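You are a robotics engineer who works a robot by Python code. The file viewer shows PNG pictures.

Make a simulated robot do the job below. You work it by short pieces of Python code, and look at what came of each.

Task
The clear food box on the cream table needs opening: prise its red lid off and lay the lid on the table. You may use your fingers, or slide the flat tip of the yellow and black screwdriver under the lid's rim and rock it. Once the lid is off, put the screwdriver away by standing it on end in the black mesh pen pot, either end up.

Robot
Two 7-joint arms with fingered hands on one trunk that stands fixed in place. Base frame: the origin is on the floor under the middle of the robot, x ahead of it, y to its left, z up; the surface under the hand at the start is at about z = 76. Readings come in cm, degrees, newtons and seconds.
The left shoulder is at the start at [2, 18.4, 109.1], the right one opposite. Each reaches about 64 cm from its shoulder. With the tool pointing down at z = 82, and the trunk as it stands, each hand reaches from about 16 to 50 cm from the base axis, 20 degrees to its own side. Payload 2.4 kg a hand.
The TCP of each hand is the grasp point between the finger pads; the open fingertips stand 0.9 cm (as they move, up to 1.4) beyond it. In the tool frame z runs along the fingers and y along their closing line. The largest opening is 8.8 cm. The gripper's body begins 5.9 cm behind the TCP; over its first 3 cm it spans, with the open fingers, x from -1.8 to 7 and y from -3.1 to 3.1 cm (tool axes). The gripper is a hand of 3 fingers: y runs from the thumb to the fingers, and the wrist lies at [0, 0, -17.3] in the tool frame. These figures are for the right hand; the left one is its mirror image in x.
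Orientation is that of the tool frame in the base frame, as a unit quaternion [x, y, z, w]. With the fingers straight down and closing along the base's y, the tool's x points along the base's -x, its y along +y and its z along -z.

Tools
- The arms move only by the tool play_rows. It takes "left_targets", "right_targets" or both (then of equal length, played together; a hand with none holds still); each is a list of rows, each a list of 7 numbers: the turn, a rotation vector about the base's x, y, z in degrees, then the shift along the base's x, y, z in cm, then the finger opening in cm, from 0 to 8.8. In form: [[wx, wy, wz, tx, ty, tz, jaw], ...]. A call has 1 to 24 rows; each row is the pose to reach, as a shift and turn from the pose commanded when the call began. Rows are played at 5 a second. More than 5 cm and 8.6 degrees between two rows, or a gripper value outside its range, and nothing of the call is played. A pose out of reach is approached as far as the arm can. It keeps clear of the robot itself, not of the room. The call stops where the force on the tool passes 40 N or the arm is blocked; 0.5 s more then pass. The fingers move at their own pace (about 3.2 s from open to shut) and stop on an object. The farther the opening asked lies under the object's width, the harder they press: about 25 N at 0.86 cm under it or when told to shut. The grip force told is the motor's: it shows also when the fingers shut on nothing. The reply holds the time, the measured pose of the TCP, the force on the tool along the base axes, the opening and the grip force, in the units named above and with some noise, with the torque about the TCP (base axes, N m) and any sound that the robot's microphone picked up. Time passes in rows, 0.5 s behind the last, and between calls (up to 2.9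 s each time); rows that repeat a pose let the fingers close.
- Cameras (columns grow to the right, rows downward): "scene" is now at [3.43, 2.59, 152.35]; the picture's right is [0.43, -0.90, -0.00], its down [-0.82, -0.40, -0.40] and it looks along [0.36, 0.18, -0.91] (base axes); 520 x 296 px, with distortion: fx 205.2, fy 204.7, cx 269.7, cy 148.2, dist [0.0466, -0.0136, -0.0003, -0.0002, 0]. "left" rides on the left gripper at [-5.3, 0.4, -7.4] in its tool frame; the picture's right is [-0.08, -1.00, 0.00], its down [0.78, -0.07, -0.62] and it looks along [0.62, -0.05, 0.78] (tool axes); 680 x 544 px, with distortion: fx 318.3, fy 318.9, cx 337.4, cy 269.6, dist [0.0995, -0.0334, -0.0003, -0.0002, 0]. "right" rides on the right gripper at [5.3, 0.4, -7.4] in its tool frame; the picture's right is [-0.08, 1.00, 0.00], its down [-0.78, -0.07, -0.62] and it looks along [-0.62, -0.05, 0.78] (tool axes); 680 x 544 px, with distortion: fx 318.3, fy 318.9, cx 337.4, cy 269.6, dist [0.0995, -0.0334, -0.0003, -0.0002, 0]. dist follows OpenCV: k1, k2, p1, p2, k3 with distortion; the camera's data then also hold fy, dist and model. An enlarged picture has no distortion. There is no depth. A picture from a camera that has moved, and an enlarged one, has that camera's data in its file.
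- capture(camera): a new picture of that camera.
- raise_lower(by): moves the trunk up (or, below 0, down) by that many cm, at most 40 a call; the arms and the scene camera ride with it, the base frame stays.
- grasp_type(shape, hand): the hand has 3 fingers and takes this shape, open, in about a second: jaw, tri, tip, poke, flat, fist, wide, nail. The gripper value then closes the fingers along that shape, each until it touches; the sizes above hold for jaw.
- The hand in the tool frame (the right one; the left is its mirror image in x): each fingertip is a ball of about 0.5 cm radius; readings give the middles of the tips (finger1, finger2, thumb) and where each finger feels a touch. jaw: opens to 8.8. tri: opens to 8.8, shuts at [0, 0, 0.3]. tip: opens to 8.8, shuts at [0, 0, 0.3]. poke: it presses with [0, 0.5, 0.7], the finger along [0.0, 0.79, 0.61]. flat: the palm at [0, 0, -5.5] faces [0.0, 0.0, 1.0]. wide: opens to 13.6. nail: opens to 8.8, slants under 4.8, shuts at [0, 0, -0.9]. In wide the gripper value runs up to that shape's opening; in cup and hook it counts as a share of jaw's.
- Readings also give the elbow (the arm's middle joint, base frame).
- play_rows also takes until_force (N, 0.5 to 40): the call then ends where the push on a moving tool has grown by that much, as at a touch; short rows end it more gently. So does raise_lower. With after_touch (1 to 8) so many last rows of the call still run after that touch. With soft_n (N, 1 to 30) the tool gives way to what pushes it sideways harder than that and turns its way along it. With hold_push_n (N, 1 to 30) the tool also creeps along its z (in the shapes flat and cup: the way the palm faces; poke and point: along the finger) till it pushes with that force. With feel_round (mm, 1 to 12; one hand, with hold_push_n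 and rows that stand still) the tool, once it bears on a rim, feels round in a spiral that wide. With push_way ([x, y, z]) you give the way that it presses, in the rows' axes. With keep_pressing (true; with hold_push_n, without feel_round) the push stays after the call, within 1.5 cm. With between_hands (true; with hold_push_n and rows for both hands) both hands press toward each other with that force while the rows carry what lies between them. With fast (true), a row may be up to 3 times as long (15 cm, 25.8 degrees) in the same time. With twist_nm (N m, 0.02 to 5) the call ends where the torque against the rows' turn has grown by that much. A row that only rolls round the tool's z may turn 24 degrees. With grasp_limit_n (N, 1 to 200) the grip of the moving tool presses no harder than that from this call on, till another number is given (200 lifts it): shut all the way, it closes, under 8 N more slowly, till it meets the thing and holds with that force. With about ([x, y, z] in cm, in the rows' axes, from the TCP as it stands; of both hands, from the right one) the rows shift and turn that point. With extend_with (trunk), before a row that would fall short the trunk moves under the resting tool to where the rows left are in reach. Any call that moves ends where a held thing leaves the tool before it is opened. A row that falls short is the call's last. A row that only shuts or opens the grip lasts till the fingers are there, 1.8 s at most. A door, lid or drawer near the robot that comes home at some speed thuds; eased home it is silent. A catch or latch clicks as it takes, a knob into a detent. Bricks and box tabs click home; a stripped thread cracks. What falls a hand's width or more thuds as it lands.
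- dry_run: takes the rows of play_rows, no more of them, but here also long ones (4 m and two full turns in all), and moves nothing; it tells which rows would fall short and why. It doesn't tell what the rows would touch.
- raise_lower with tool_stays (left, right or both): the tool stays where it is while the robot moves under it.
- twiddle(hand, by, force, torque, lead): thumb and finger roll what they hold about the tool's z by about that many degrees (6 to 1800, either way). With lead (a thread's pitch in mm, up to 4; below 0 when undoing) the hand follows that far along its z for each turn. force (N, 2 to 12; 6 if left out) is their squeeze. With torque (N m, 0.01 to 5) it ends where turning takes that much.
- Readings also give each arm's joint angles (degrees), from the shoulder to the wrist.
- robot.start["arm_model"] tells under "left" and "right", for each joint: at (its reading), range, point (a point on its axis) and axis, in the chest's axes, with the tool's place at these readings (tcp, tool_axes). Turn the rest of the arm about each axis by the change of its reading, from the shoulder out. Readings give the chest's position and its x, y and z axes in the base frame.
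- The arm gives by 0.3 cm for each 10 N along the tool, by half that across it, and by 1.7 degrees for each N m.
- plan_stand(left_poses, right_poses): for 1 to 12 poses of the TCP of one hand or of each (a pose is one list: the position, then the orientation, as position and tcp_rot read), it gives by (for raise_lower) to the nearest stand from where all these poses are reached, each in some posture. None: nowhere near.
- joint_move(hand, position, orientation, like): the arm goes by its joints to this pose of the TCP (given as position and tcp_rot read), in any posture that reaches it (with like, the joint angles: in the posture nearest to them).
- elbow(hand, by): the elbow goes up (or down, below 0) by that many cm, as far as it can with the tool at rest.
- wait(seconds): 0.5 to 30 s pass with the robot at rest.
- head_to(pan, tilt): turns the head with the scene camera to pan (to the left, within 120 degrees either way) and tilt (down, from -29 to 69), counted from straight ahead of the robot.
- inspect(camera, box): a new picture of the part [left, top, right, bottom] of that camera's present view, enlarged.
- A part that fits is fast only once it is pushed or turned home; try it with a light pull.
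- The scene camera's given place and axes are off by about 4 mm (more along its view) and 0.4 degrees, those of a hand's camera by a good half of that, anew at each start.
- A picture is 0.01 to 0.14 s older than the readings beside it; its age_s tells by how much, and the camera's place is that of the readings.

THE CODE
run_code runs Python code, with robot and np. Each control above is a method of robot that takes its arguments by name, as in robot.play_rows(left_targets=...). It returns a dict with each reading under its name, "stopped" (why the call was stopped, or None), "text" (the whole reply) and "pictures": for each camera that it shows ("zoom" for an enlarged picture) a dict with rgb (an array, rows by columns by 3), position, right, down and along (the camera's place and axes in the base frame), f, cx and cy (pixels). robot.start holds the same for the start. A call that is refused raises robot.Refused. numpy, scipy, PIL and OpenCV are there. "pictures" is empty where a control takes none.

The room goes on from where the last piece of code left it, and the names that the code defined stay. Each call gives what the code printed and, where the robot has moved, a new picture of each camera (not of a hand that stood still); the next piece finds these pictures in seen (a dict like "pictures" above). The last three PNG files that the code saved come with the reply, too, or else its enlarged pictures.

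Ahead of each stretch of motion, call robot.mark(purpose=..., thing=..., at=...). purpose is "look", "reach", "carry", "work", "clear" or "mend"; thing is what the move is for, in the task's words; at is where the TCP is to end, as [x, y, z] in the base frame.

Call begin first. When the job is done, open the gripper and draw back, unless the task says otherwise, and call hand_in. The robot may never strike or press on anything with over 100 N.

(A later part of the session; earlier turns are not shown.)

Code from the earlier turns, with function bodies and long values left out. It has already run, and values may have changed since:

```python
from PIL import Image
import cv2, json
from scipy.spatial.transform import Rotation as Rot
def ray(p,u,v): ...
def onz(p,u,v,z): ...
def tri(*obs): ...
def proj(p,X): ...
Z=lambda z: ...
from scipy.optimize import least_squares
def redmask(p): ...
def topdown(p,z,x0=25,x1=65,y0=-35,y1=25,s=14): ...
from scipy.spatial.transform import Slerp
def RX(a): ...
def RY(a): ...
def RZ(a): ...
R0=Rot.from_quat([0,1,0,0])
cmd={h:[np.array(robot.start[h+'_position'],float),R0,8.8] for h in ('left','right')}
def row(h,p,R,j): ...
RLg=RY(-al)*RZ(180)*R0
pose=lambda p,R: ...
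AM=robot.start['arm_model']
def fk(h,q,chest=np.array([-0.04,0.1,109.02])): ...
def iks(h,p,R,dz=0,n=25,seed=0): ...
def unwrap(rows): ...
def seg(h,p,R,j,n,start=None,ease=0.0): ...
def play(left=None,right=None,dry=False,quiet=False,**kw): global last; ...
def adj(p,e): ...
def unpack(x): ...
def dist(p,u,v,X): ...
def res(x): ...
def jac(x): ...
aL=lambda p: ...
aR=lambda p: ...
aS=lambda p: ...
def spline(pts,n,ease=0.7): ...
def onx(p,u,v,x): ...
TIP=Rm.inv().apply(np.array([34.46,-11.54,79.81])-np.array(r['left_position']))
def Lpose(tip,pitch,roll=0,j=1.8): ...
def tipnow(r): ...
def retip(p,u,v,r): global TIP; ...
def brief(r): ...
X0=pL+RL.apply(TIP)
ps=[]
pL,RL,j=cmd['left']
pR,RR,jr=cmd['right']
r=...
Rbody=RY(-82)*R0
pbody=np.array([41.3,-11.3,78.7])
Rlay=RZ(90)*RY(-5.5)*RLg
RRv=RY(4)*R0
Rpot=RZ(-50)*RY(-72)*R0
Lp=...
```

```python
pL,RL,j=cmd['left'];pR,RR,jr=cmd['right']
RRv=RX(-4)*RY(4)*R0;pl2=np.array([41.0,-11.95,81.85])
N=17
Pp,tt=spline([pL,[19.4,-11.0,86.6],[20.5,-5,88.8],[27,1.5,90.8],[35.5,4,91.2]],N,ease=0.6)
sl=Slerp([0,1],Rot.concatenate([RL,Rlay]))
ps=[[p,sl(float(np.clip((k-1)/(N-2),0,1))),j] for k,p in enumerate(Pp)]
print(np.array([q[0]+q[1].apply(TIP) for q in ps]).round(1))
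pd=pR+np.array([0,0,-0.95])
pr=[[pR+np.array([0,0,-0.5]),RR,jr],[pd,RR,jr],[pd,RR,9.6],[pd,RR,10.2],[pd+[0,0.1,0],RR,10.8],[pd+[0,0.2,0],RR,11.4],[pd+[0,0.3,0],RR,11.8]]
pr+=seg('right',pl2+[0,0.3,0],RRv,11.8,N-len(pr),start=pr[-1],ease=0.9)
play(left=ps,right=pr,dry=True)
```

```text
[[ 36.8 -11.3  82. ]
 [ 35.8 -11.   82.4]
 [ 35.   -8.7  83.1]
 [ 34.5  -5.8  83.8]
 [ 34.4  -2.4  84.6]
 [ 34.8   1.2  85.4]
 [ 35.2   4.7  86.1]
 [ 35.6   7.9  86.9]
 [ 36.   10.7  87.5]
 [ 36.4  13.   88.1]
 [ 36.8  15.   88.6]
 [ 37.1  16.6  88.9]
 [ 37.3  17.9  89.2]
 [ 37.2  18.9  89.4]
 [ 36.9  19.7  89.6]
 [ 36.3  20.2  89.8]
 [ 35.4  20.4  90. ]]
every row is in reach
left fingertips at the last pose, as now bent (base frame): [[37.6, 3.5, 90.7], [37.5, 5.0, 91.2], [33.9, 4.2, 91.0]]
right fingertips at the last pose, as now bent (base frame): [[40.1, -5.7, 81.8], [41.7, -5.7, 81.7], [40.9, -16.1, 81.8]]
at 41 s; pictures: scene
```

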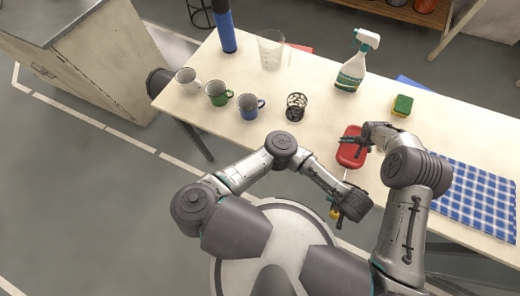

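```python
mug=onz(aS(seen['scene']),249,112,76.2);print('mug',mug.round(1))
assert np.linalg.norm(mug[:2]-[35.4,20.4])>8
robot.mark(purpose='mend',thing='screwdriver',at=[35.5,4,77.9])
r=play(left=ps,right=pr,quiet=True);brief(r)
if not r['stopped']:
    r=robot.raise_lower(by=-11,tool_stays='right');print(r['stopped']);print(r['text'])
```

```text
mug [45.3 33.6 76.2]
stopped None
time_s: 45.3
left_position: [35.87, 4.15, 91.27]
left_tcp_rot: [0.693, 0.699, 0.125, -0.129]
left_wrist_force: [0.0, 0.3, -0.9]
left_moment: [-0.03, -0.01, -0.01]
left_gripper_width: 2.77
left_finger_force: 24.7
left_fingertips: [[-0.78, 1.87, 0.22], [0.81, 1.7, 0.31], [-0.04, -1.96, 0.24]]
left_touch: [[-0.89, 1.6, 0.3], [0.65, 1.5, 0.3], [0.02, -1.57, 0.19]]
right_position: [41.01, -11.63, 81.78]
right_tcp_rot: [0.0, 0.999, -0.035, -0.036]
right_wrist_force: [0.1, 0.6, 0.6]
right_moment: [-0.01, 0.01, -0.01]
right_gripper_width: 12.0
right_finger_force: 0.1
right_fingertips: [[0.9, 6.4, -0.63], [-0.77, 6.4, -0.58], [-0.01, -6.54, -0.66]]
None
time_s: 47.4
left_position: [35.87, 4.11, 80.26]
left_tcp_rot: [0.694, 0.698, 0.124, -0.128]
left_wrist_force: [0.7, 0.2, -1.3]
left_moment: [-0.02, 0.02, 0.02]
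left_gripper_width: 2.77
left_finger_force: 25.0
left_shape: jaw
left_fingertips: [[-0.78, 1.87, 0.22], [0.81, 1.7, 0.31], [-0.04, -1.96, 0.24]]
left_touch: [[-0.78, 1.61, 0.31], [0.77, 1.51, 0.31], [0.0, -1.67, 0.21]]
left_joint angles: [95.5, 4.1, 77.6, 75.3, -88.3, -99.4, 70.2]
left_elbow: [26.11, 17.48, 99.9]
right_position: [41.05, -11.65, 81.82]
right_tcp_rot: [0.0, 0.999, -0.035, -0.036]
right_wrist_force: [-0.2, -0.4, 0.4]
right_moment: [-0.03, 0.01, -0.02]
right_gripper_width: 12.0
right_finger_force: 0.0
right_shape: wide
right_fingertips: [[0.9, 6.4, -0.63], [-0.77, 6.4, -0.58], [-0.01, -6.54, -0.66]]
right_joint angles: [124.0, -4.7, 13.5, 68.6, -13.4, -61.2, -71.1]
right_elbow: [23.31, -15.81, 109.29]
trunk travel left (down, up): [-19.5, 63.5]
chest position: [0.12, -0.18, 98.22]
chest axes: [[1.0, 0.0, -0.0004], [0.0, 1.0, 0.0], [0.0004, 0.0, 1.0]]
head pan, tilt: [25.6, 66.1]
at 47 s; pictures: scene, right, left
```

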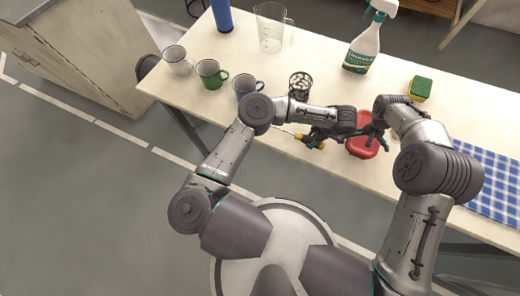

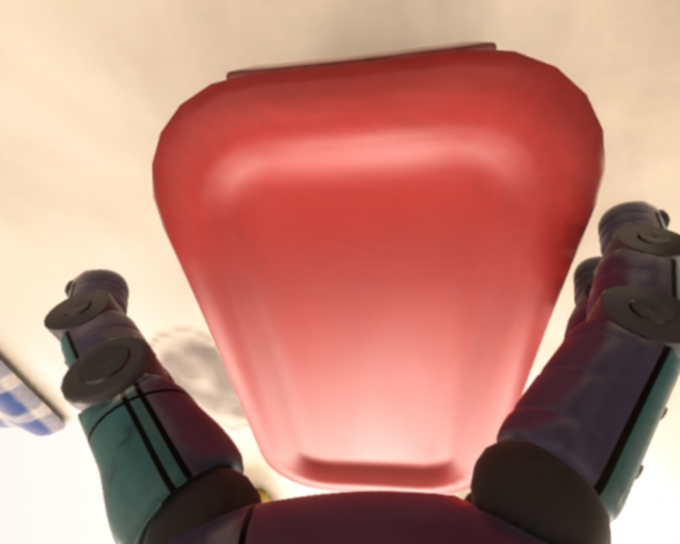

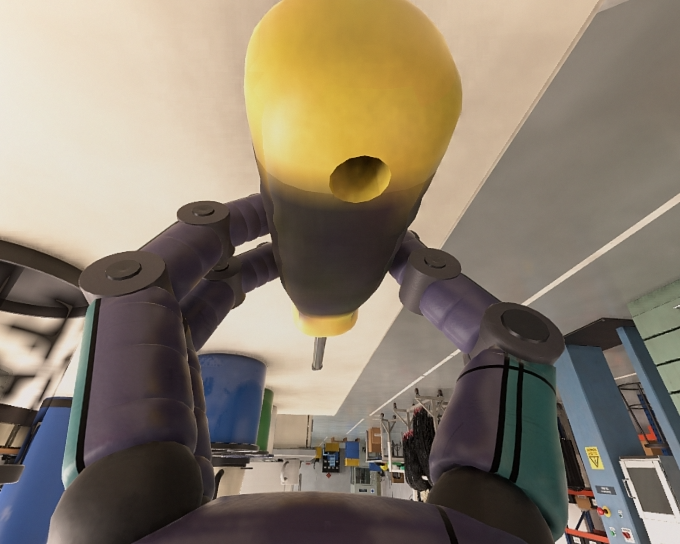

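```python
def sync(h,r,j=None):
    cmd[h]=[np.array(r[h+'_position'],float),Rot.from_quat(r[h+'_tcp_rot']),cmd[h][2] if j is None else j]
sync('left',r);sync('right',r)
RB=seen['right']
pL,RL,j=cmd['left']
Rlay2=RX(-2)*RL
pl_=np.array([pL[0],pL[1]+0.8,77.85])
robot.mark(purpose='mend',thing='screwdriver',at=list(map(float,pl_)))
ps=seg('left',pl_,Rlay2,j,5,ease=0.8)+[[pl_,Rlay2,5.2]]
r=play(left=ps,quiet=True);brief(r);print(r['left_joint angles'])
```

```text
stopped None
time_s: 49.7
left_position: [35.87, 5.01, 77.73]
left_tcp_rot: [0.696, 0.7, 0.112, -0.116]
left_wrist_force: [-0.5, -0.2, -1.1]
left_moment: [0.02, 0.0, 0.01]
left_gripper_width: 5.02
left_finger_force: 0.1
left_fingertips: [[-0.74, 3.09, 0.35], [0.85, 3.12, 0.28], [0.01, -3.19, 0.22]]
right_position: [41.01, -11.71, 81.82]
right_tcp_rot: [0.0, 0.999, -0.035, -0.036]
right_wrist_force: [0.6, -0.3, 0.6]
right_moment: [-0.01, -0.01, 0.0]
right_gripper_width: 12.0
right_finger_force: 0.0
right_fingertips: [[0.9, 6.4, -0.63], [-0.77, 6.4, -0.58], [-0.01, -6.54, -0.66]]
[93.1, 7.1, 75.8, 78.0, -89.9, -94.7, 70.6]
at 50 s; pictures: scene, left
```

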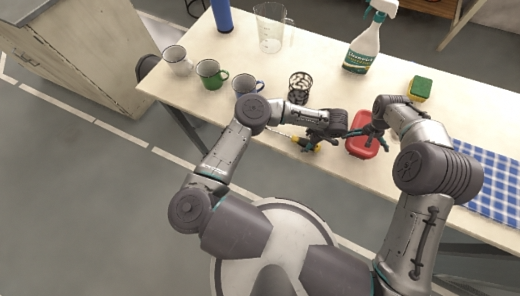

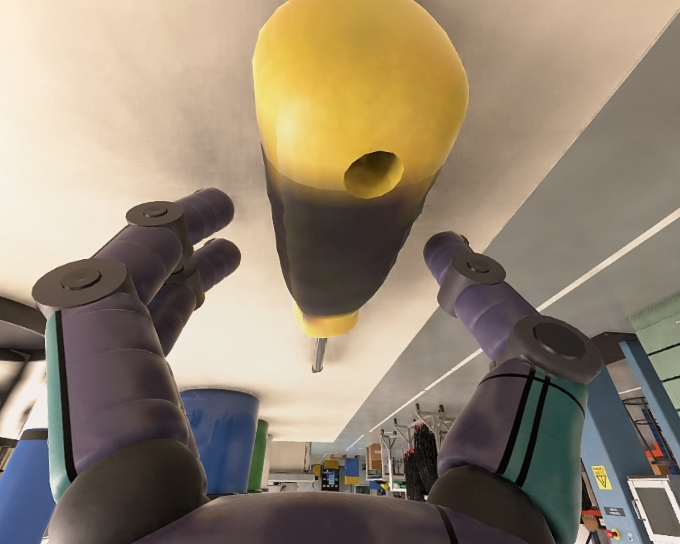

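```python
L5=seen['left'];c=robot.capture(camera='left')['pictures']['left']
def holepos(p):
    g=p['rgb'][120:215,320:430].astype(float);return g
print('diff',np.abs(holepos(c)-holepos(L5)).mean(),cv2.phaseCorrelate(holepos(c)[...,0],holepos(L5)[...,0]))
B=aR(RB);print('tab top',onz(B,228,75,82.49).round(2),onz(B,495,46,82.49).round(2))
CH=np.array(r['chest position'],float)
def ik(h,p,R,q0,w=0.01):
    rg=np.array(AM[h]['range']);q0=np.clip(np.array(q0,float),rg[:,0]+.1,rg[:,1]-.1)
    def f(q):
        P,Q,_=fk(h,q,CH);return np.r_[P-p,20*(Q*R.inv()).as_rotvec(),w*(q-q0)]
    return least_squares(f,q0,bounds=(rg[:,0],rg[:,1])).x
q0=np.array(r['left_joint angles']);print(fk('left',q0,CH)[0].round(2))
pup=np.array([31,6,83.5]);qa=ik('left',pup,Rlay2,q0,0.003)
ppre=np.array([33.5,-11.3,79.8]);qb=ik('left',ppre,Rbody,[60,-14,80,85,-20,90,15],0.003)
print(qa.round(0),qb.round(0))
for t in np.linspace(0,1,11):
    q=qa+(qb-qa)*t;P,Q,pts=fk('left',q,CH)
    print(round(t,1),'tcp',P.round(1),'cam',(P+Q.apply([-7,0,-7.4])).round(1),'wrist',pts[5].round(1),'elbow',pts[3].round(1))
```

```text
diff 6.8499840510366825 ((0.01340501848650888, -0.040030602762534784), 1.00314012450782)
tab top [ 36.72 -13.64  82.49] [36.71 -8.67 82.49]
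[35.9   4.8  77.88]
[ 101.   15.   81.   98.  -82. -100.   82.] [ 58. -14.  76.  89. -21. 107.   8.]
0.0 tcp [31.   6.  83.5] cam [31.1 -3.  88.3] wrist [31.1  0.5 99.9] elbow [ 25.5  21.9 102.5]
0.1 tcp [28.3 -1.4 80.3] cam [28.3 -8.1 88. ] wrist [30.6 -0.8 97.4] elbow [ 25.9  20.7 100.7]
0.2 tcp [25.5 -8.6 79.6] cam [ 26.2 -12.   89.2] wrist [29.9 -2.1 95.1] elbow [26.1 19.5 98.9]
0.3 tcp [ 23.8 -15.   81. ] cam [ 25.2 -14.8  91.1] wrist [28.9 -3.3 92.8] elbow [26.1 18.3 97.1]
0.4 tcp [ 23.7 -19.8  83.5] cam [ 25.3 -16.3  92.9] wrist [27.6 -4.6 90.7] elbow [25.9 17.1 95.2]
0.5 tcp [ 25.4 -22.9  86. ] cam [ 26.2 -16.7  94. ] wrist [26.2 -5.8 88.7] elbow [25.5 15.9 93.4]
0.6 tcp [ 28.3 -23.8  87.5] cam [ 27.4 -16.2  94.2] wrist [24.5 -7.  86.9] elbow [25.  14.8 91.7]
0.7 tcp [ 31.5 -22.8  87.3] cam [ 28.3 -15.3  93.4] wrist [22.7 -8.1 85.4] elbow [24.2 13.6 90. ]
0.8 tcp [ 34.1 -20.1  85.6] cam [ 28.7 -14.   91.8] wrist [20.7 -9.2 84.1] elbow [23.3 12.4 88.5]
0.9 tcp [ 34.9 -16.   82.8] cam [ 28.3 -12.6  89.8] wrist [ 18.6 -10.3  83. ] elbow [22.2 11.3 87. ]
1.0 tcp [ 33.5 -11.3  79.8] cam [ 27.1 -11.3  87.8] wrist [ 16.4 -11.3  82.2] elbow [21.  10.2 85.7]
at 50 s; pictures: none, as the robot has not moved
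```

```python
pup=np.array([29,5.5,83.0]);qa=ik('left',pup,Rlay2,q0,0.003)
Rpre=RZ(-14)*Rbody
ppre=np.array([32.3,-12.0,80.0]);qb=ik('left',ppre,Rpre,[60,-10,80,90,-20,95,12],0.003)
print(qa.round(0),qb.round(0))
for t in np.linspace(0,1,16):
    q=qa+(qb-qa)*t;P,Q,pts=fk('left',q,CH)
    F=P+Q.apply([[0,3.8,0.9],[0,-3.8,0.9],[0,5.3,-2.5],[0,-5.3,-2.5]])
    print(round(t,2),'tcp',P.round(1),'max x finger',F[F[:,0].argmax()].round(1),'wrist',pts[5].round(1))
print(robot.plan_stand(left_poses=[pose(ppre,Rpre)])['text'])
```

```text
[ 101.   15.   80.  103.  -81. -100.   88.] [ 61.  -6.  73. 101. -22.  98.   8.]
0.0 tcp [29.   5.5 83. ] max x finger [34.3  4.7 85.3] wrist [29.1  0.  99.4]
0.07 tcp [26.9  1.2 80.8] max x finger [32.4  0.4 82.6] wrist [28.8 -0.6 97.9]
0.13 tcp [24.6 -3.2 79.6] max x finger [30.2 -3.9 81. ] wrist [28.4 -1.2 96.4]
0.2 tcp [22.5 -7.4 79.4] max x finger [28.3 -8.  80.5] wrist [27.8 -1.8 94.9]
0.27 tcp [ 20.9 -11.3  80.1] max x finger [ 26.7 -11.7  80.9] wrist [27.2 -2.4 93.5]
0.33 tcp [ 20.  -14.8  81.4] max x finger [ 25.9 -14.9  81.9] wrist [26.5 -2.9 92.1]
0.4 tcp [ 19.9 -17.8  83. ] max x finger [ 25.7 -17.3  83.3] wrist [25.7 -3.5 90.8]
0.47 tcp [ 20.6 -20.   84.7] max x finger [ 26.3 -18.9  84.6] wrist [24.9 -4.  89.6]
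0.53 tcp [ 22.  -21.6  86.1] max x finger [ 27.5 -19.6  85.7] wrist [23.9 -4.5 88.4]
0.6 tcp [ 24.  -22.3  86.9] max x finger [ 29.  -19.5  86.3] wrist [22.9 -5.  87.3]
0.67 tcp [ 26.2 -22.3  87.2] max x finger [ 30.6 -18.6  86.2] wrist [21.8 -5.5 86.3]
0.73 tcp [ 28.4 -21.4  86.7] max x finger [ 32.2 -20.6  86.1] wrist [20.7 -6.  85.3]
0.8 tcp [ 30.4 -19.9  85.6] max x finger [ 33.9 -18.3  85. ] wrist [19.5 -6.5 84.5]
0.87 tcp [ 31.8 -17.7  83.9] max x finger [ 34.9 -15.4  83.4] wrist [18.3 -7.  83.7]
0.93 tcp [ 32.5 -15.1  82. ] max x finger [ 34.9 -12.1  81.6] wrist [17.  -7.4 83. ]
1.0 tcp [ 32.3 -12.   80. ] max x finger [34.1 -8.5 79.9] wrist [15.7 -7.9 82.4]
by: 0.0
at 50 s; pictures: scene
```

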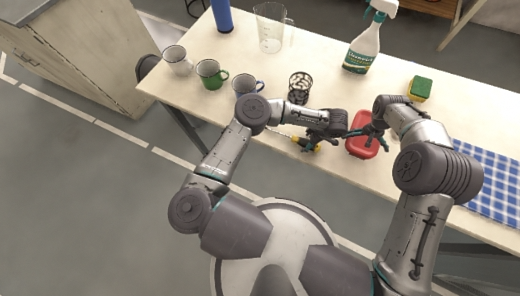

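```python
pL,RL,j=cmd['left']
robot.mark(purpose='reach',thing='clear food box',at=[41.4,-11.15,78.7])
ps=[[np.array(p,float),Rlay2,jj] for p,jj in (([35.87,5.0,79.0],5.5),([35.8,5.0,80.8],6.0),([34.5,5.1,82.4],6.5),([31.8,5.3,83.0],7.0),(pup,7.0))]
r=play(left=ps,quiet=True);print(r['stopped'],r['left_joint angles'])
r=robot.joint_move(hand='left',position=list(map(float,ppre)),orientation=list(map(float,Rpre.as_quat())),like=list(map(float,qb)))
print(r['stopped']);print(r['text'])
```

```text
None [103.0, 14.2, 78.3, 103.3, -80.2, -97.6, 87.2]
None
time_s: 54.9
left_position: [32.29, -12.03, 79.89]
left_tcp_rot: [0.092, 0.751, -0.081, 0.649]
left_wrist_force: [-0.4, -0.2, 0.1]
left_moment: [-0.03, 0.03, 0.03]
left_gripper_width: 6.81
left_finger_force: 0.1
left_shape: jaw
left_fingertips: [[-0.87, 4.02, 0.37], [0.78, 3.96, 0.4], [0.01, -4.05, 0.21]]
left_joint angles: [59.1, -6.2, 75.1, 100.4, -23.5, 97.2, 5.3]
left_elbow: [21.98, 13.35, 85.84]
right_position: [41.0, -11.72, 81.82]
right_tcp_rot: [0.0, 0.999, -0.035, -0.036]
right_wrist_force: [0.4, 0.2, -1.5]
right_moment: [0.01, 0.01, 0.02]
right_gripper_width: 12.0
right_finger_force: 0.1
right_shape: wide
right_fingertips: [[0.9, 6.4, -0.63], [-0.77, 6.4, -0.58], [-0.01, -6.54, -0.66]]
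right_joint angles: [124.0, -4.6, 13.5, 68.6, -13.4, -61.2, -71.1]
right_elbow: [23.28, -16.11, 109.31]
trunk travel left (down, up): [-19.5, 63.5]
chest position: [-0.01, -0.01, 98.06]
chest axes: [[1.0, 0.0, -0.0003], [0.0, 1.0, 0.0], [0.0003, 0.0, 1.0]]
head pan, tilt: [25.6, 66.1]
at 55 s; pictures: scene, left
```

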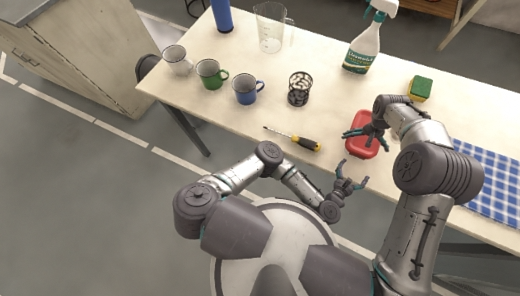

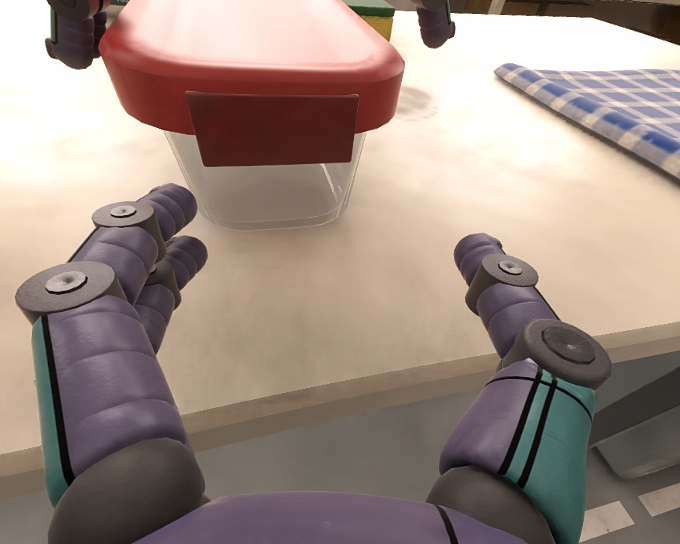

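```python
A=aL(seen['left'])
print([onx(A,u,v,36.7).round(2) for u,v in ((186,92),(359,95),(203,166),(351,162))])
cmd['left']=[ppre.copy(),Rpre,7.0]
pbody=np.array([41.5,-11.15,78.8])
W=[([33.0,-11.8,79.7],-11,7.6),([33.8,-11.55,79.4],-8,8.2),([34.7,-11.35,79.1],-5,8.8),([35.8,-11.2,78.95],-2,8.8),([37.0,-11.15,78.85],0,8.8),([38.3,-11.15,78.8],0,8.8),([39.5,-11.15,78.8],0,8.8),([40.5,-11.15,78.8],0,8.8),([41.1,-11.15,78.8],0,8.8),(pbody,0,8.8)]
ps=[[np.array(p,float),RZ(a)*Rbody,jj] for p,a,jj in W]
play(left=ps,dry=True)
yc=(onx(A,186,92,36.7)[1]+onx(A,359,95,36.7)[1])/2;assert abs(yc+11.15)<0.3,yc
robot.mark(purpose='reach',thing='clear food box',at=list(map(float,pbody)))
r=play(left=ps,quiet=True,until_force=5);brief(r)
w7=robot.inspect(camera='scene',box=[310,110,420,200])
w8=robot.capture(camera='right');Image.fromarray(w8['pictures']['right']['rgb']).save('a.png');Image.fromarray(Z(w7)['rgb']).save('b.png')
```

```text
[array([36.7 , -8.84, 82.12]), array([ 36.7 , -13.84,  82.13]), array([36.7 , -8.78, 79.95]), array([ 36.7 , -13.85,  79.93])]
every row is in reach
left fingertips at the last pose, as now bent (base frame): [[42.0, -7.2, 79.5], [41.8, -7.2, 78.0], [41.7, -15.3, 78.8]]
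stopped None
time_s: 59.1
left_position: [41.62, -11.22, 78.79]
left_tcp_rot: [-0.001, 0.756, 0.002, 0.654]
left_wrist_force: [0.4, 0.9, -0.5]
left_moment: [0.04, 0.01, 0.0]
left_gripper_width: 8.74
left_finger_force: 0.1
left_fingertips: [[-0.82, 4.92, 0.28], [0.75, 4.86, 0.4], [-0.03, -4.99, 0.29]]
right_position: [41.0, -11.72, 81.82]
right_tcp_rot: [0.0, 0.999, -0.035, -0.036]
right_wrist_force: [0.2, -0.2, -0.8]
right_moment: [-0.01, 0.01, 0.01]
right_gripper_width: 12.0
right_finger_force: 0.0
right_fingertips: [[0.9, 6.4, -0.63], [-0.77, 6.4, -0.58], [-0.01, -6.54, -0.66]]
at 59 s; pictures: scene, left, a.png, b.png
```

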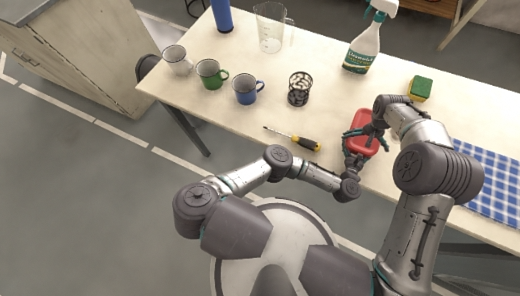

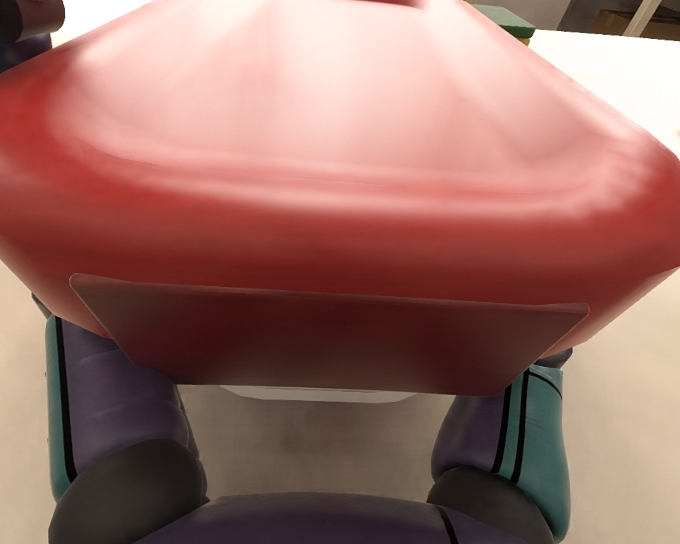

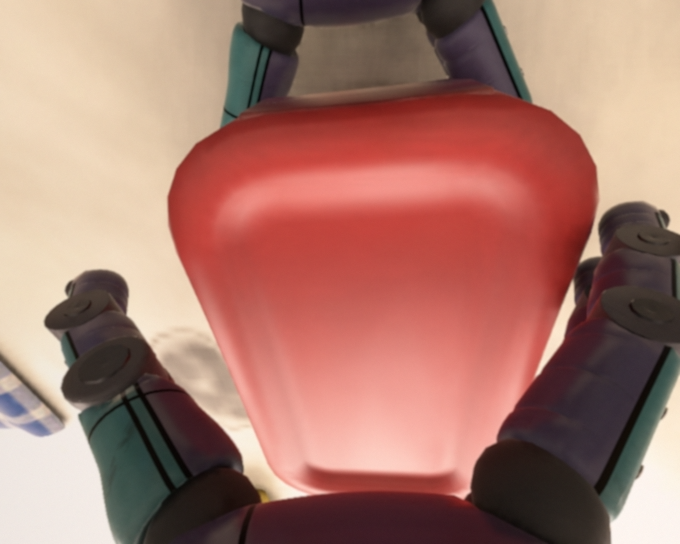

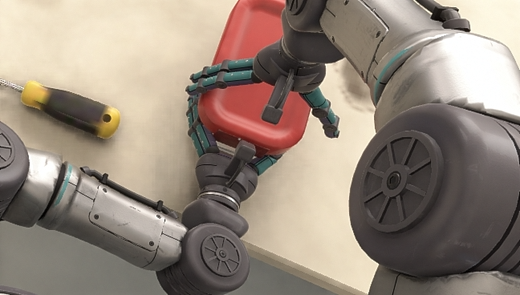

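```python
B=aR(w8['pictures']['right']);print('tab top',onz(B,245,112,82.49).round(2),onz(B,497,90,82.49).round(2))
print('lid sides',onz(B,168,210,82.8).round(2),onz(B,597,185,82.8).round(2))
pL,RL,j=cmd['left']
pl2=np.array([41.6,-11.4,81.6])
pr=seg('right',pl2,RRv,11.6,4,ease=0.8)
robot.mark(purpose='reach',thing='clear food box',at=list(map(float,pL)))
r=play(left=[[pL,RL,jj] for jj in (8.2,7.6,6.0,6.0)],right=pr,quiet=True,grasp_limit_n=200);brief(r)
```

```text
tab top [ 37.24 -13.34  82.49] [37.26 -8.39 82.49]
lid sides [ 39.17 -15.66  82.8 ] [39.13 -6.24 82.8 ]
stopped None
time_s: 60.3
left_position: [41.63, -11.23, 78.78]
left_tcp_rot: [-0.001, 0.756, 0.001, 0.654]
left_wrist_force: [0.3, -0.4, 0.6]
left_moment: [-0.03, 0.02, 0.0]
left_gripper_width: 8.09
left_finger_force: 24.8
left_fingertips: [[-0.72, 4.32, 0.53], [0.82, 4.23, 0.54], [-0.02, -4.09, 0.5]]
left_touch: [[-0.79, 4.07, -1.19], [0.71, 3.87, 0.43], [0.01, -3.7, -0.97]]
right_position: [41.53, -11.57, 81.59]
right_tcp_rot: [0.005, 0.999, -0.035, -0.034]
right_wrist_force: [-0.1, 0.1, 1.4]
right_moment: [0.03, -0.02, 0.01]
right_gripper_width: 11.65
right_finger_force: 0.0
right_fingertips: [[0.76, 6.44, -0.63], [-0.81, 6.3, -0.62], [-0.02, -6.41, -0.65]]
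at 60 s; pictures: scene, right, left
```

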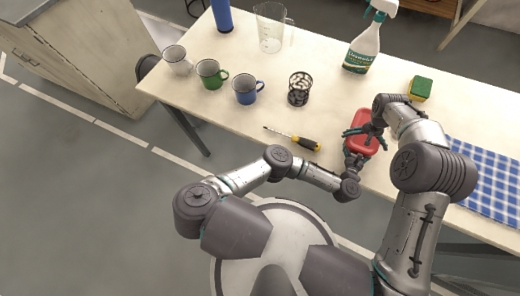

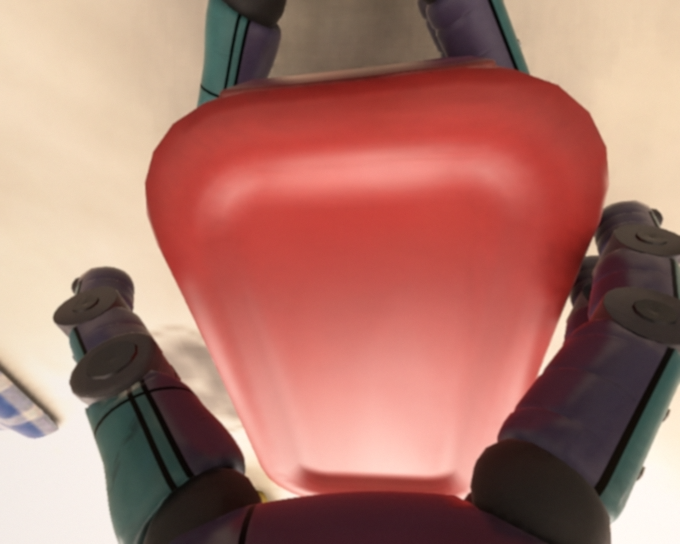

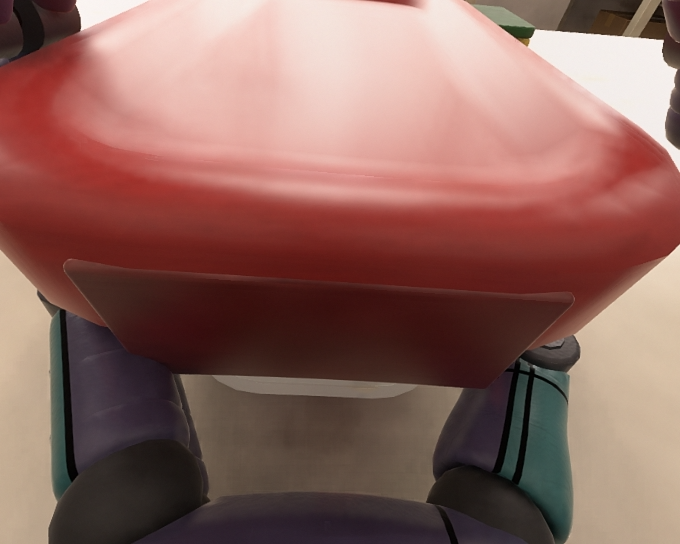

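```python
pl2=np.array([41.4,-11.05,81.65])
robot.mark(purpose='reach',thing='red lid',at=list(map(float,pl2)))
r=play(right=[[pl2,RRv,11.1],[pl2,RRv,8.0],[pl2,RRv,8.0],[pl2,RRv,8.0]],quiet=True,grasp_limit_n=200);brief(r)
```

```text
stopped None
time_s: 61.8
left_position: [41.61, -11.22, 78.77]
left_tcp_rot: [-0.001, 0.756, 0.001, 0.654]
left_wrist_force: [0.4, -0.4, -0.8]
left_mean force: [0.04, 0.5, -0.08]
left_moment: [0.01, -0.02, -0.03]
left_gripper_width: 8.08
left_finger_force: 25.1
left_fingertips: [[-0.78, 4.34, 0.4], [0.82, 4.23, 0.54], [-0.02, -4.09, 0.5]]
left_touch: [[-0.79, 4.09, -1.11], [0.67, 3.92, 0.29], [-0.05, -3.74, -1.01]]
right_position: [41.41, -11.1, 81.94]
right_tcp_rot: [0.005, 0.999, -0.036, -0.034]
right_wrist_force: [0.6, -1.7, 4.9]
right_mean force: [-0.41, -1.01, 5.31]
right_moment: [-0.11, 0.0, 0.0]
right_gripper_width: 8.81
right_finger_force: 24.6
right_fingertips: [[0.79, 5.37, -0.04], [-0.75, 5.31, -0.04], [0.02, -5.2, 0.1]]
right_touch: [[0.77, 4.91, -0.73], [-0.84, 5.03, -0.71], [-0.04, -4.81, -0.49]]
at 62 s; pictures: scene, right
```

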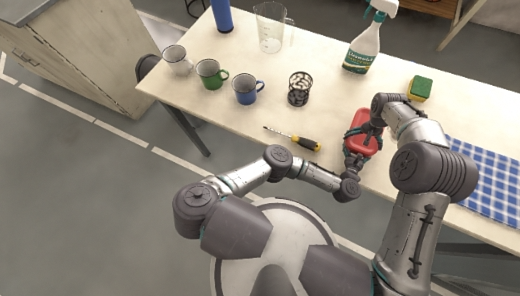

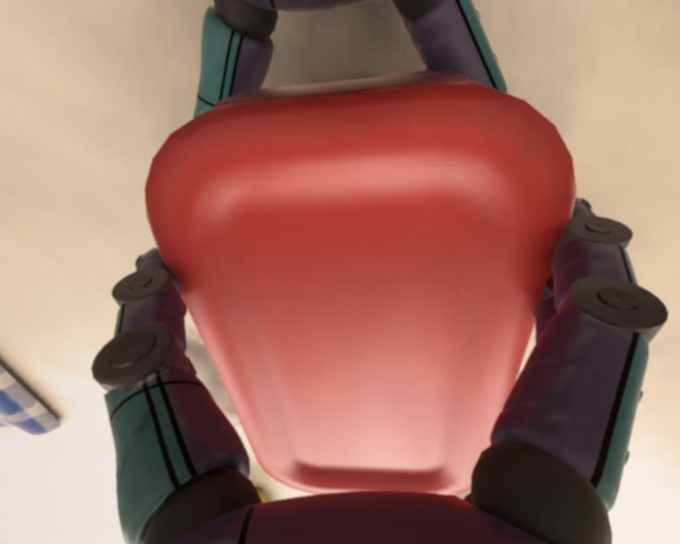

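```python
pL,RL,j=cmd['left'];pR,RR,jr=cmd['right']
robot.mark(purpose='work',thing='red lid',at=list(map(float,pR+[0,0,1.7])))
ds=(0.4,0.8,1.1,1.4,1.7)
r=play(left=[[pL+np.array([0,0,-0.15*d]),RL,j] for d in ds],right=[[pR+np.array([0,0,d]),RR,jr] for d in ds],quiet=True);brief(r)
w7=robot.inspect(camera='scene',box=[320,100,410,180])
```

```text
stopped None
time_s: 63.1
left_position: [41.5, -11.0, 78.68]
left_tcp_rot: [-0.002, 0.755, 0.002, 0.656]
left_wrist_force: [-0.3, 3.0, 7.6]
left_moment: [0.03, -0.02, 0.02]
left_gripper_width: 8.01
left_finger_force: 25.2
left_fingertips: [[-0.78, 4.34, 0.4], [0.82, 4.23, 0.54], [-0.02, -3.98, 0.43]]
left_touch: [[-0.74, 4.12, -1.16], [0.67, 3.94, 0.44], [-0.05, -3.64, -0.99]]
right_position: [41.4, -11.03, 83.29]
right_tcp_rot: [0.005, 0.999, -0.035, -0.035]
right_wrist_force: [1.8, -1.6, -0.9]
right_moment: [0.03, 0.06, 0.02]
right_gripper_width: 8.84
right_finger_force: 25.1
right_fingertips: [[0.74, 5.26, 0.08], [-0.86, 5.26, 0.04], [0.02, -5.2, 0.1]]
right_touch: [[0.78, 4.8, -0.57], [-0.87, 4.92, -0.75], [0.08, -4.87, -0.22]]
heard: pop
at 63 s; pictures: scene, right, 139_zoom.png
```

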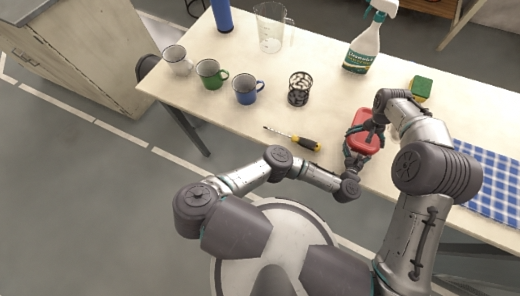

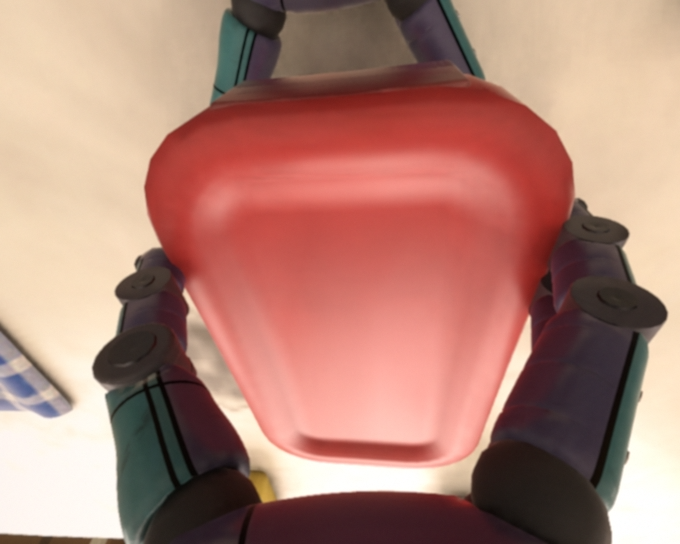

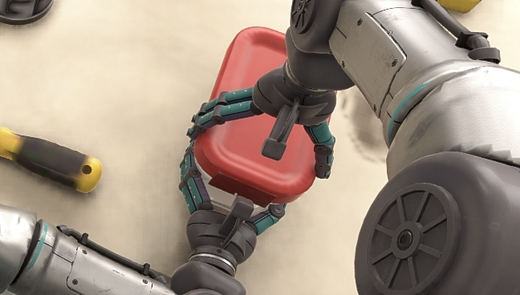

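```python
pL,RL,j=cmd['left'];pR,RR,jr=cmd['right']
RRl=RY(-7)*RR
sl=Slerp([0,1],Rot.concatenate([RR,RRl]))
pr=[[pR+np.array(d),sl(t),jr] for d,t in (([0,0,0.4],0.3),([0.05,0,1.1],0.6),([0.1,0,2.0],0.9),([0.4,-0.3,2.9],1),([0.6,-1.2,3.6],1),([0.7,-3,4.0],1))]
robot.mark(purpose='carry',thing='red lid',at=[37.2,-25.7,77.0])
r=play(left=[[pL+np.array([0,0,0.15]),RL,j]]*len(pr),right=pr,quiet=True);brief(r)
w7=robot.inspect(camera='scene',box=[320,100,430,190])
```

```text
stopped None
time_s: 64.8
left_position: [41.39, -11.16, 78.7]
left_tcp_rot: [-0.001, 0.755, 0.001, 0.655]
left_wrist_force: [-0.1, -1.4, 2.2]
left_moment: [0.04, 0.01, -0.01]
left_gripper_width: 7.98
left_finger_force: 25.1
left_fingertips: [[-0.76, 4.27, 0.45], [0.82, 4.23, 0.54], [0.08, -4.05, 0.54]]
left_touch: [[-0.78, 4.08, -1.24], [0.59, 3.85, 0.42], [-0.04, -3.7, -1.01]]
right_position: [42.01, -14.13, 87.3]
right_tcp_rot: [0.005, 0.999, -0.035, 0.025]
right_wrist_force: [0.9, -1.8, -0.5]
right_moment: [0.02, 0.02, -0.05]
right_gripper_width: 9.32
right_finger_force: 24.9
right_fingertips: [[0.79, 5.29, -0.02], [-0.76, 5.21, -0.05], [0.02, -5.2, 0.1]]
right_touch: [[0.81, 4.97, -0.57], [-0.83, 4.89, -0.65], [0.03, -4.78, -0.11]]
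at 65 s; pictures: scene, right, 142_zoom.png
```

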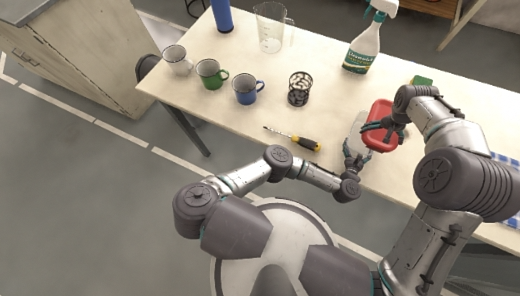

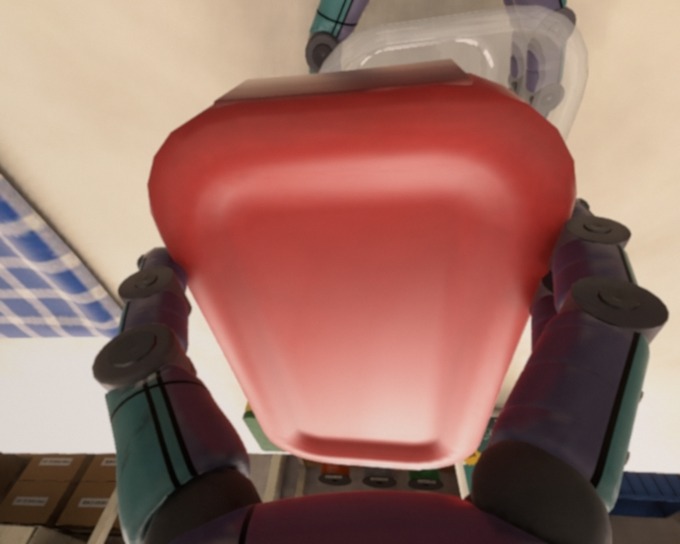

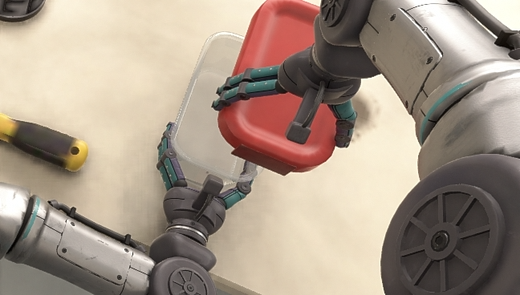

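```python
pL,RL,j=cmd['left'];pR,RR,jr=cmd['right']
RRd=RY(2)*RR;N=12
Pp,tt=spline([pR,[40.6,-20.5,87.2],[38,-25.2,84],[37.1,-26,78.6]],N,ease=0.7)
sl=Slerp([0,1],Rot.concatenate([RR,RRd]))
pr=[[p,sl(float(np.clip(t,0,1))),jr] for p,t in zip(Pp,tt)]
print(Pp.round(1))
assert all(p[2]>85.0 or p[1]<-22.5 for p in Pp)
W=[(pL,0,7.4),(pL,0,8.1),(pL,0,8.8),(pL+[-0.3,0,0.05],0,8.8),([40.2,-11.15,78.75],0,8.8),([38.7,-11.15,78.8],0,8.8),([37,-11.15,78.9],0,8.8),([35.5,-11.2,79.1],-3,8.8),([34.3,-11.4,79.4],-6,8.3),([33.3,-11.6,79.7],-9,7.8),([32.7,-11.85,79.9],-12,7.3),(ppre,-14,6.8)]
ps=[[np.array(p,float),RZ(a)*Rbody,jj] for p,a,jj in W]
play(left=ps,right=pr,dry=True)
robot.mark(purpose='carry',thing='red lid',at=[37.1,-26,77.2])
r=play(left=ps,right=pr,quiet=True);brief(r)
w7=robot.inspect(camera='scene',box=[330,100,450,200])
```

```text
[[ 42.  -14.7  87.4]
 [ 41.8 -15.8  87.5]
 [ 41.5 -17.3  87.5]
 [ 41.1 -19.   87.4]
 [ 40.4 -20.9  87.1]
 [ 39.5 -22.8  86.3]
 [ 38.6 -24.4  85.1]
 [ 37.9 -25.4  83.6]
 [ 37.5 -25.8  82. ]
 [ 37.3 -26.   80.5]
 [ 37.2 -26.   79.3]
 [ 37.1 -26.   78.6]]
every row is in reach
left fingertips at the last pose, as now bent (base frame): [[33.8, -8.0, 80.7], [33.7, -8.0, 79.1], [31.8, -16.1, 79.9]]
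right fingertips at the last pose, as now bent (base frame): [[36.3, -20.7, 78.3], [37.9, -20.7, 78.3], [37.0, -31.2, 78.9]]
stopped None
time_s: 67.7
left_position: [32.25, -11.97, 79.93]
left_tcp_rot: [0.091, 0.749, -0.082, 0.651]
left_wrist_force: [0.0, 0.1, 0.1]
left_moment: [-0.02, 0.0, 0.0]
left_gripper_width: 7.9
left_finger_force: 25.3
left_fingertips: [[-0.82, 4.35, 0.52], [0.79, 4.14, 0.53], [0.01, -4.05, 0.33]]
left_touch: [[-0.79, 3.99, 0.41], [0.71, 3.85, 0.39], [0.08, -3.79, -1.06]]
right_position: [37.0, -25.98, 78.47]
right_tcp_rot: [0.006, 0.999, -0.035, 0.01]
right_wrist_force: [0.1, -0.2, -0.7]
right_moment: [0.02, -0.01, 0.0]
right_gripper_width: 9.32
right_finger_force: 24.7
right_fingertips: [[0.79, 5.29, -0.02], [-0.76, 5.21, -0.05], [0.02, -5.2, 0.1]]
right_touch: [[0.82, 4.9, -0.58], [-0.77, 4.88, -0.74], [0.04, -4.79, -0.04]]
at 68 s; pictures: scene, right, left, 146_zoom.png
```

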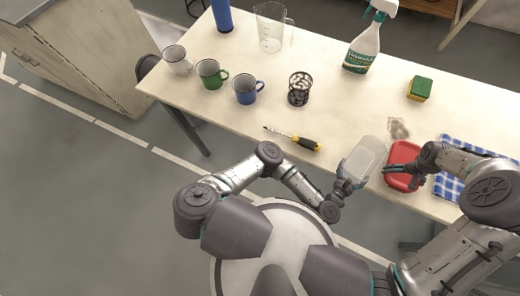

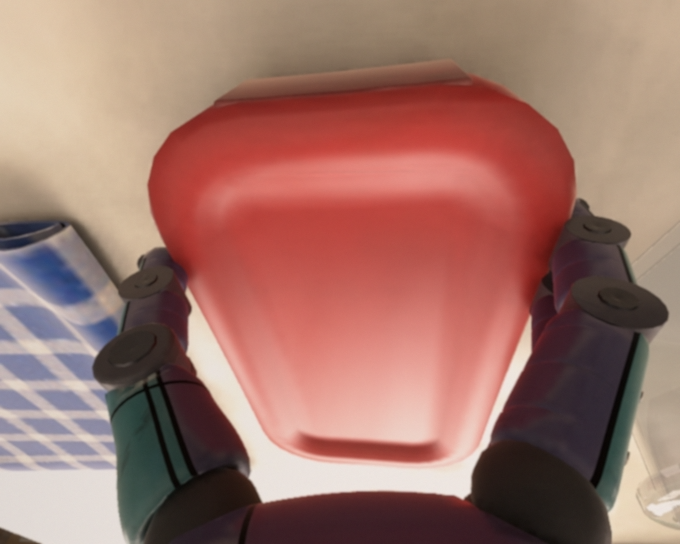

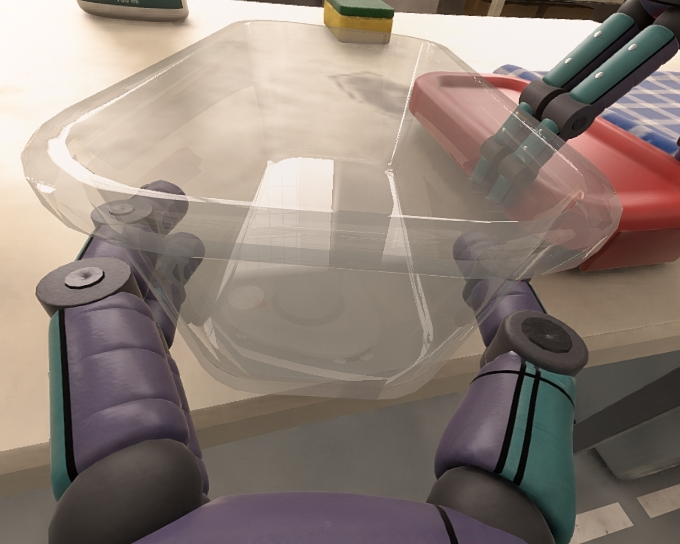

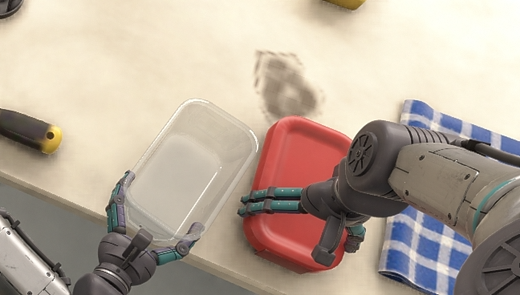

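```python
pL,RL,j=cmd['left'];pR,RR,jr=cmd['right']
pb=np.array([41.0,-11.5,78.75])
W=[([32.8,-11.85,80.0],-11),([33.9,-11.7,80.0],-7.5),([35.4,-11.55,79.95],-4),([37.1,-11.5,79.85],-1.5),([38.7,-11.5,79.7],0),([40.0,-11.5,79.45],0),([40.75,-11.5,79.1],0),(pb,0)]
ps=[[np.array(p,float),RZ(a)*Rbody,6.8] for p,a in W]
pr=seg('right',pR+[0,0,-1.25],RR,jr,len(ps),ease=0.7)
robot.mark(purpose='mend',thing='clear food box',at=list(map(float,pb)))
r=play(left=ps,right=pr,quiet=True);brief(r)
w7=robot.inspect(camera='scene',box=[330,100,450,200])
```

```text
stopped None
time_s: 69.6
left_position: [41.01, -11.46, 78.83]
left_tcp_rot: [0.001, 0.753, 0.0, 0.658]
left_wrist_force: [-0.7, 0.3, -0.2]
left_moment: [-0.03, -0.03, -0.01]
left_gripper_width: 7.86
left_finger_force: 24.9
left_fingertips: [[-0.84, 4.38, 0.4], [0.79, 4.14, 0.53], [0.01, -4.05, 0.33]]
left_touch: [[-0.8, 3.99, 0.42], [0.71, 3.92, 0.29], [0.02, -3.85, -0.97]]
right_position: [36.95, -26.06, 77.43]
right_tcp_rot: [0.005, 0.999, -0.035, 0.01]
right_wrist_force: [-0.3, -0.2, 0.4]
right_moment: [0.01, -0.02, -0.01]
right_gripper_width: 9.33
right_finger_force: 24.9
right_fingertips: [[0.79, 5.29, -0.02], [-0.76, 5.21, -0.05], [0.02, -5.2, 0.1]]
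right_touch: [[0.71, 4.94, -0.58], [-0.85, 4.98, -0.69], [0.06, -4.8, -0.08]]
at 70 s; pictures: scene, right, left, 149_zoom.png
```

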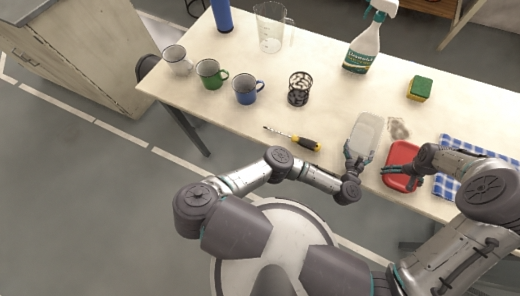

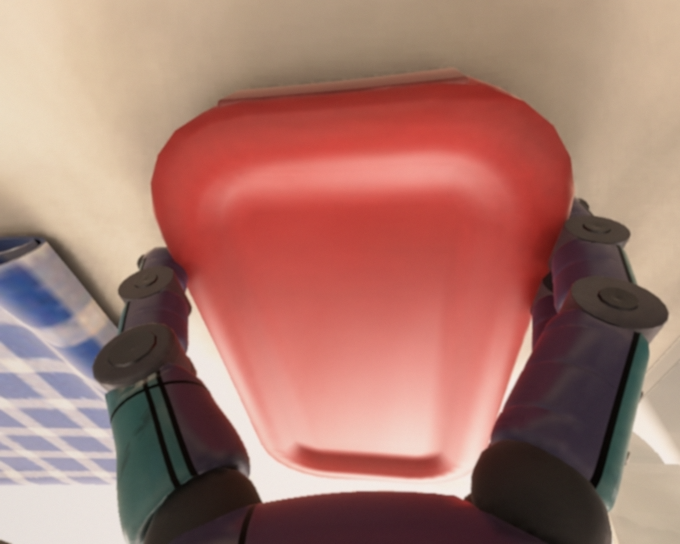

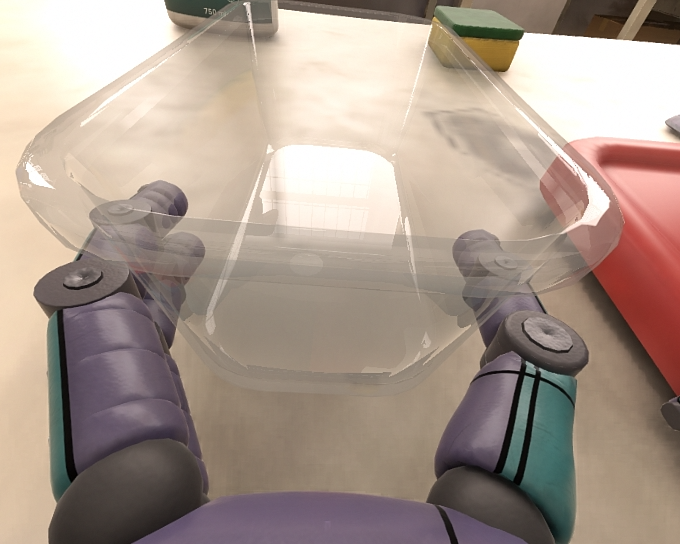

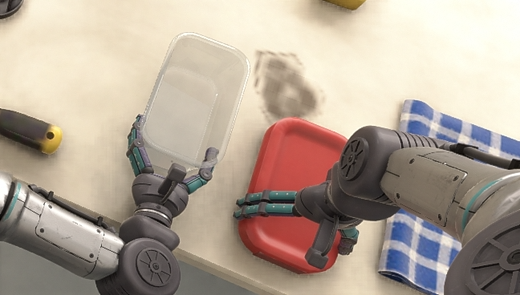

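```python
pL,RL,j=cmd['left'];pR,RR,jr=cmd['right']
a=pL+[0,0,-0.1];b=pR+[0,0,-0.28]
robot.mark(purpose='clear',thing='red lid',at=list(map(float,b)))
r=play(left=[[a,RL,6.8],[a,RL,8.8],[a,RL,8.8]],right=[[b,RR,jr],[b,RR,11.4],[b,RR,11.4]],quiet=True);brief(r)
w7=robot.inspect(camera='scene',box=[330,100,450,200])
```

```text
stopped None
time_s: 71.7
left_position: [40.85, -11.51, 78.69]
left_tcp_rot: [0.001, 0.753, 0.0, 0.658]
left_wrist_force: [0.5, 0.2, 0.8]
left_mean force: [-0.35, 0.31, 0.96]
left_moment: [-0.01, 0.01, 0.01]
left_gripper_width: 8.66
left_finger_force: 0.1
left_fingertips: [[-0.83, 4.66, 0.43], [0.8, 4.35, 0.51], [0.0, -4.59, 0.34]]
left_touch: [[-0.81, 3.91, -0.92], -, [-0.07, -3.93, -0.79]]
right_position: [36.96, -26.06, 77.05]
right_tcp_rot: [0.005, 0.999, -0.035, 0.01]
right_wrist_force: [0.3, 0.0, -0.8]
right_mean force: [-0.22, 0.08, 0.09]
right_moment: [-0.01, -0.01, -0.01]
right_gripper_width: 11.43
right_finger_force: 0.0
right_fingertips: [[0.86, 6.22, -0.5], [-0.8, 6.14, -0.51], [0.07, -6.28, -0.53]]
at 72 s; pictures: scene, right, left, 152_zoom.png
```

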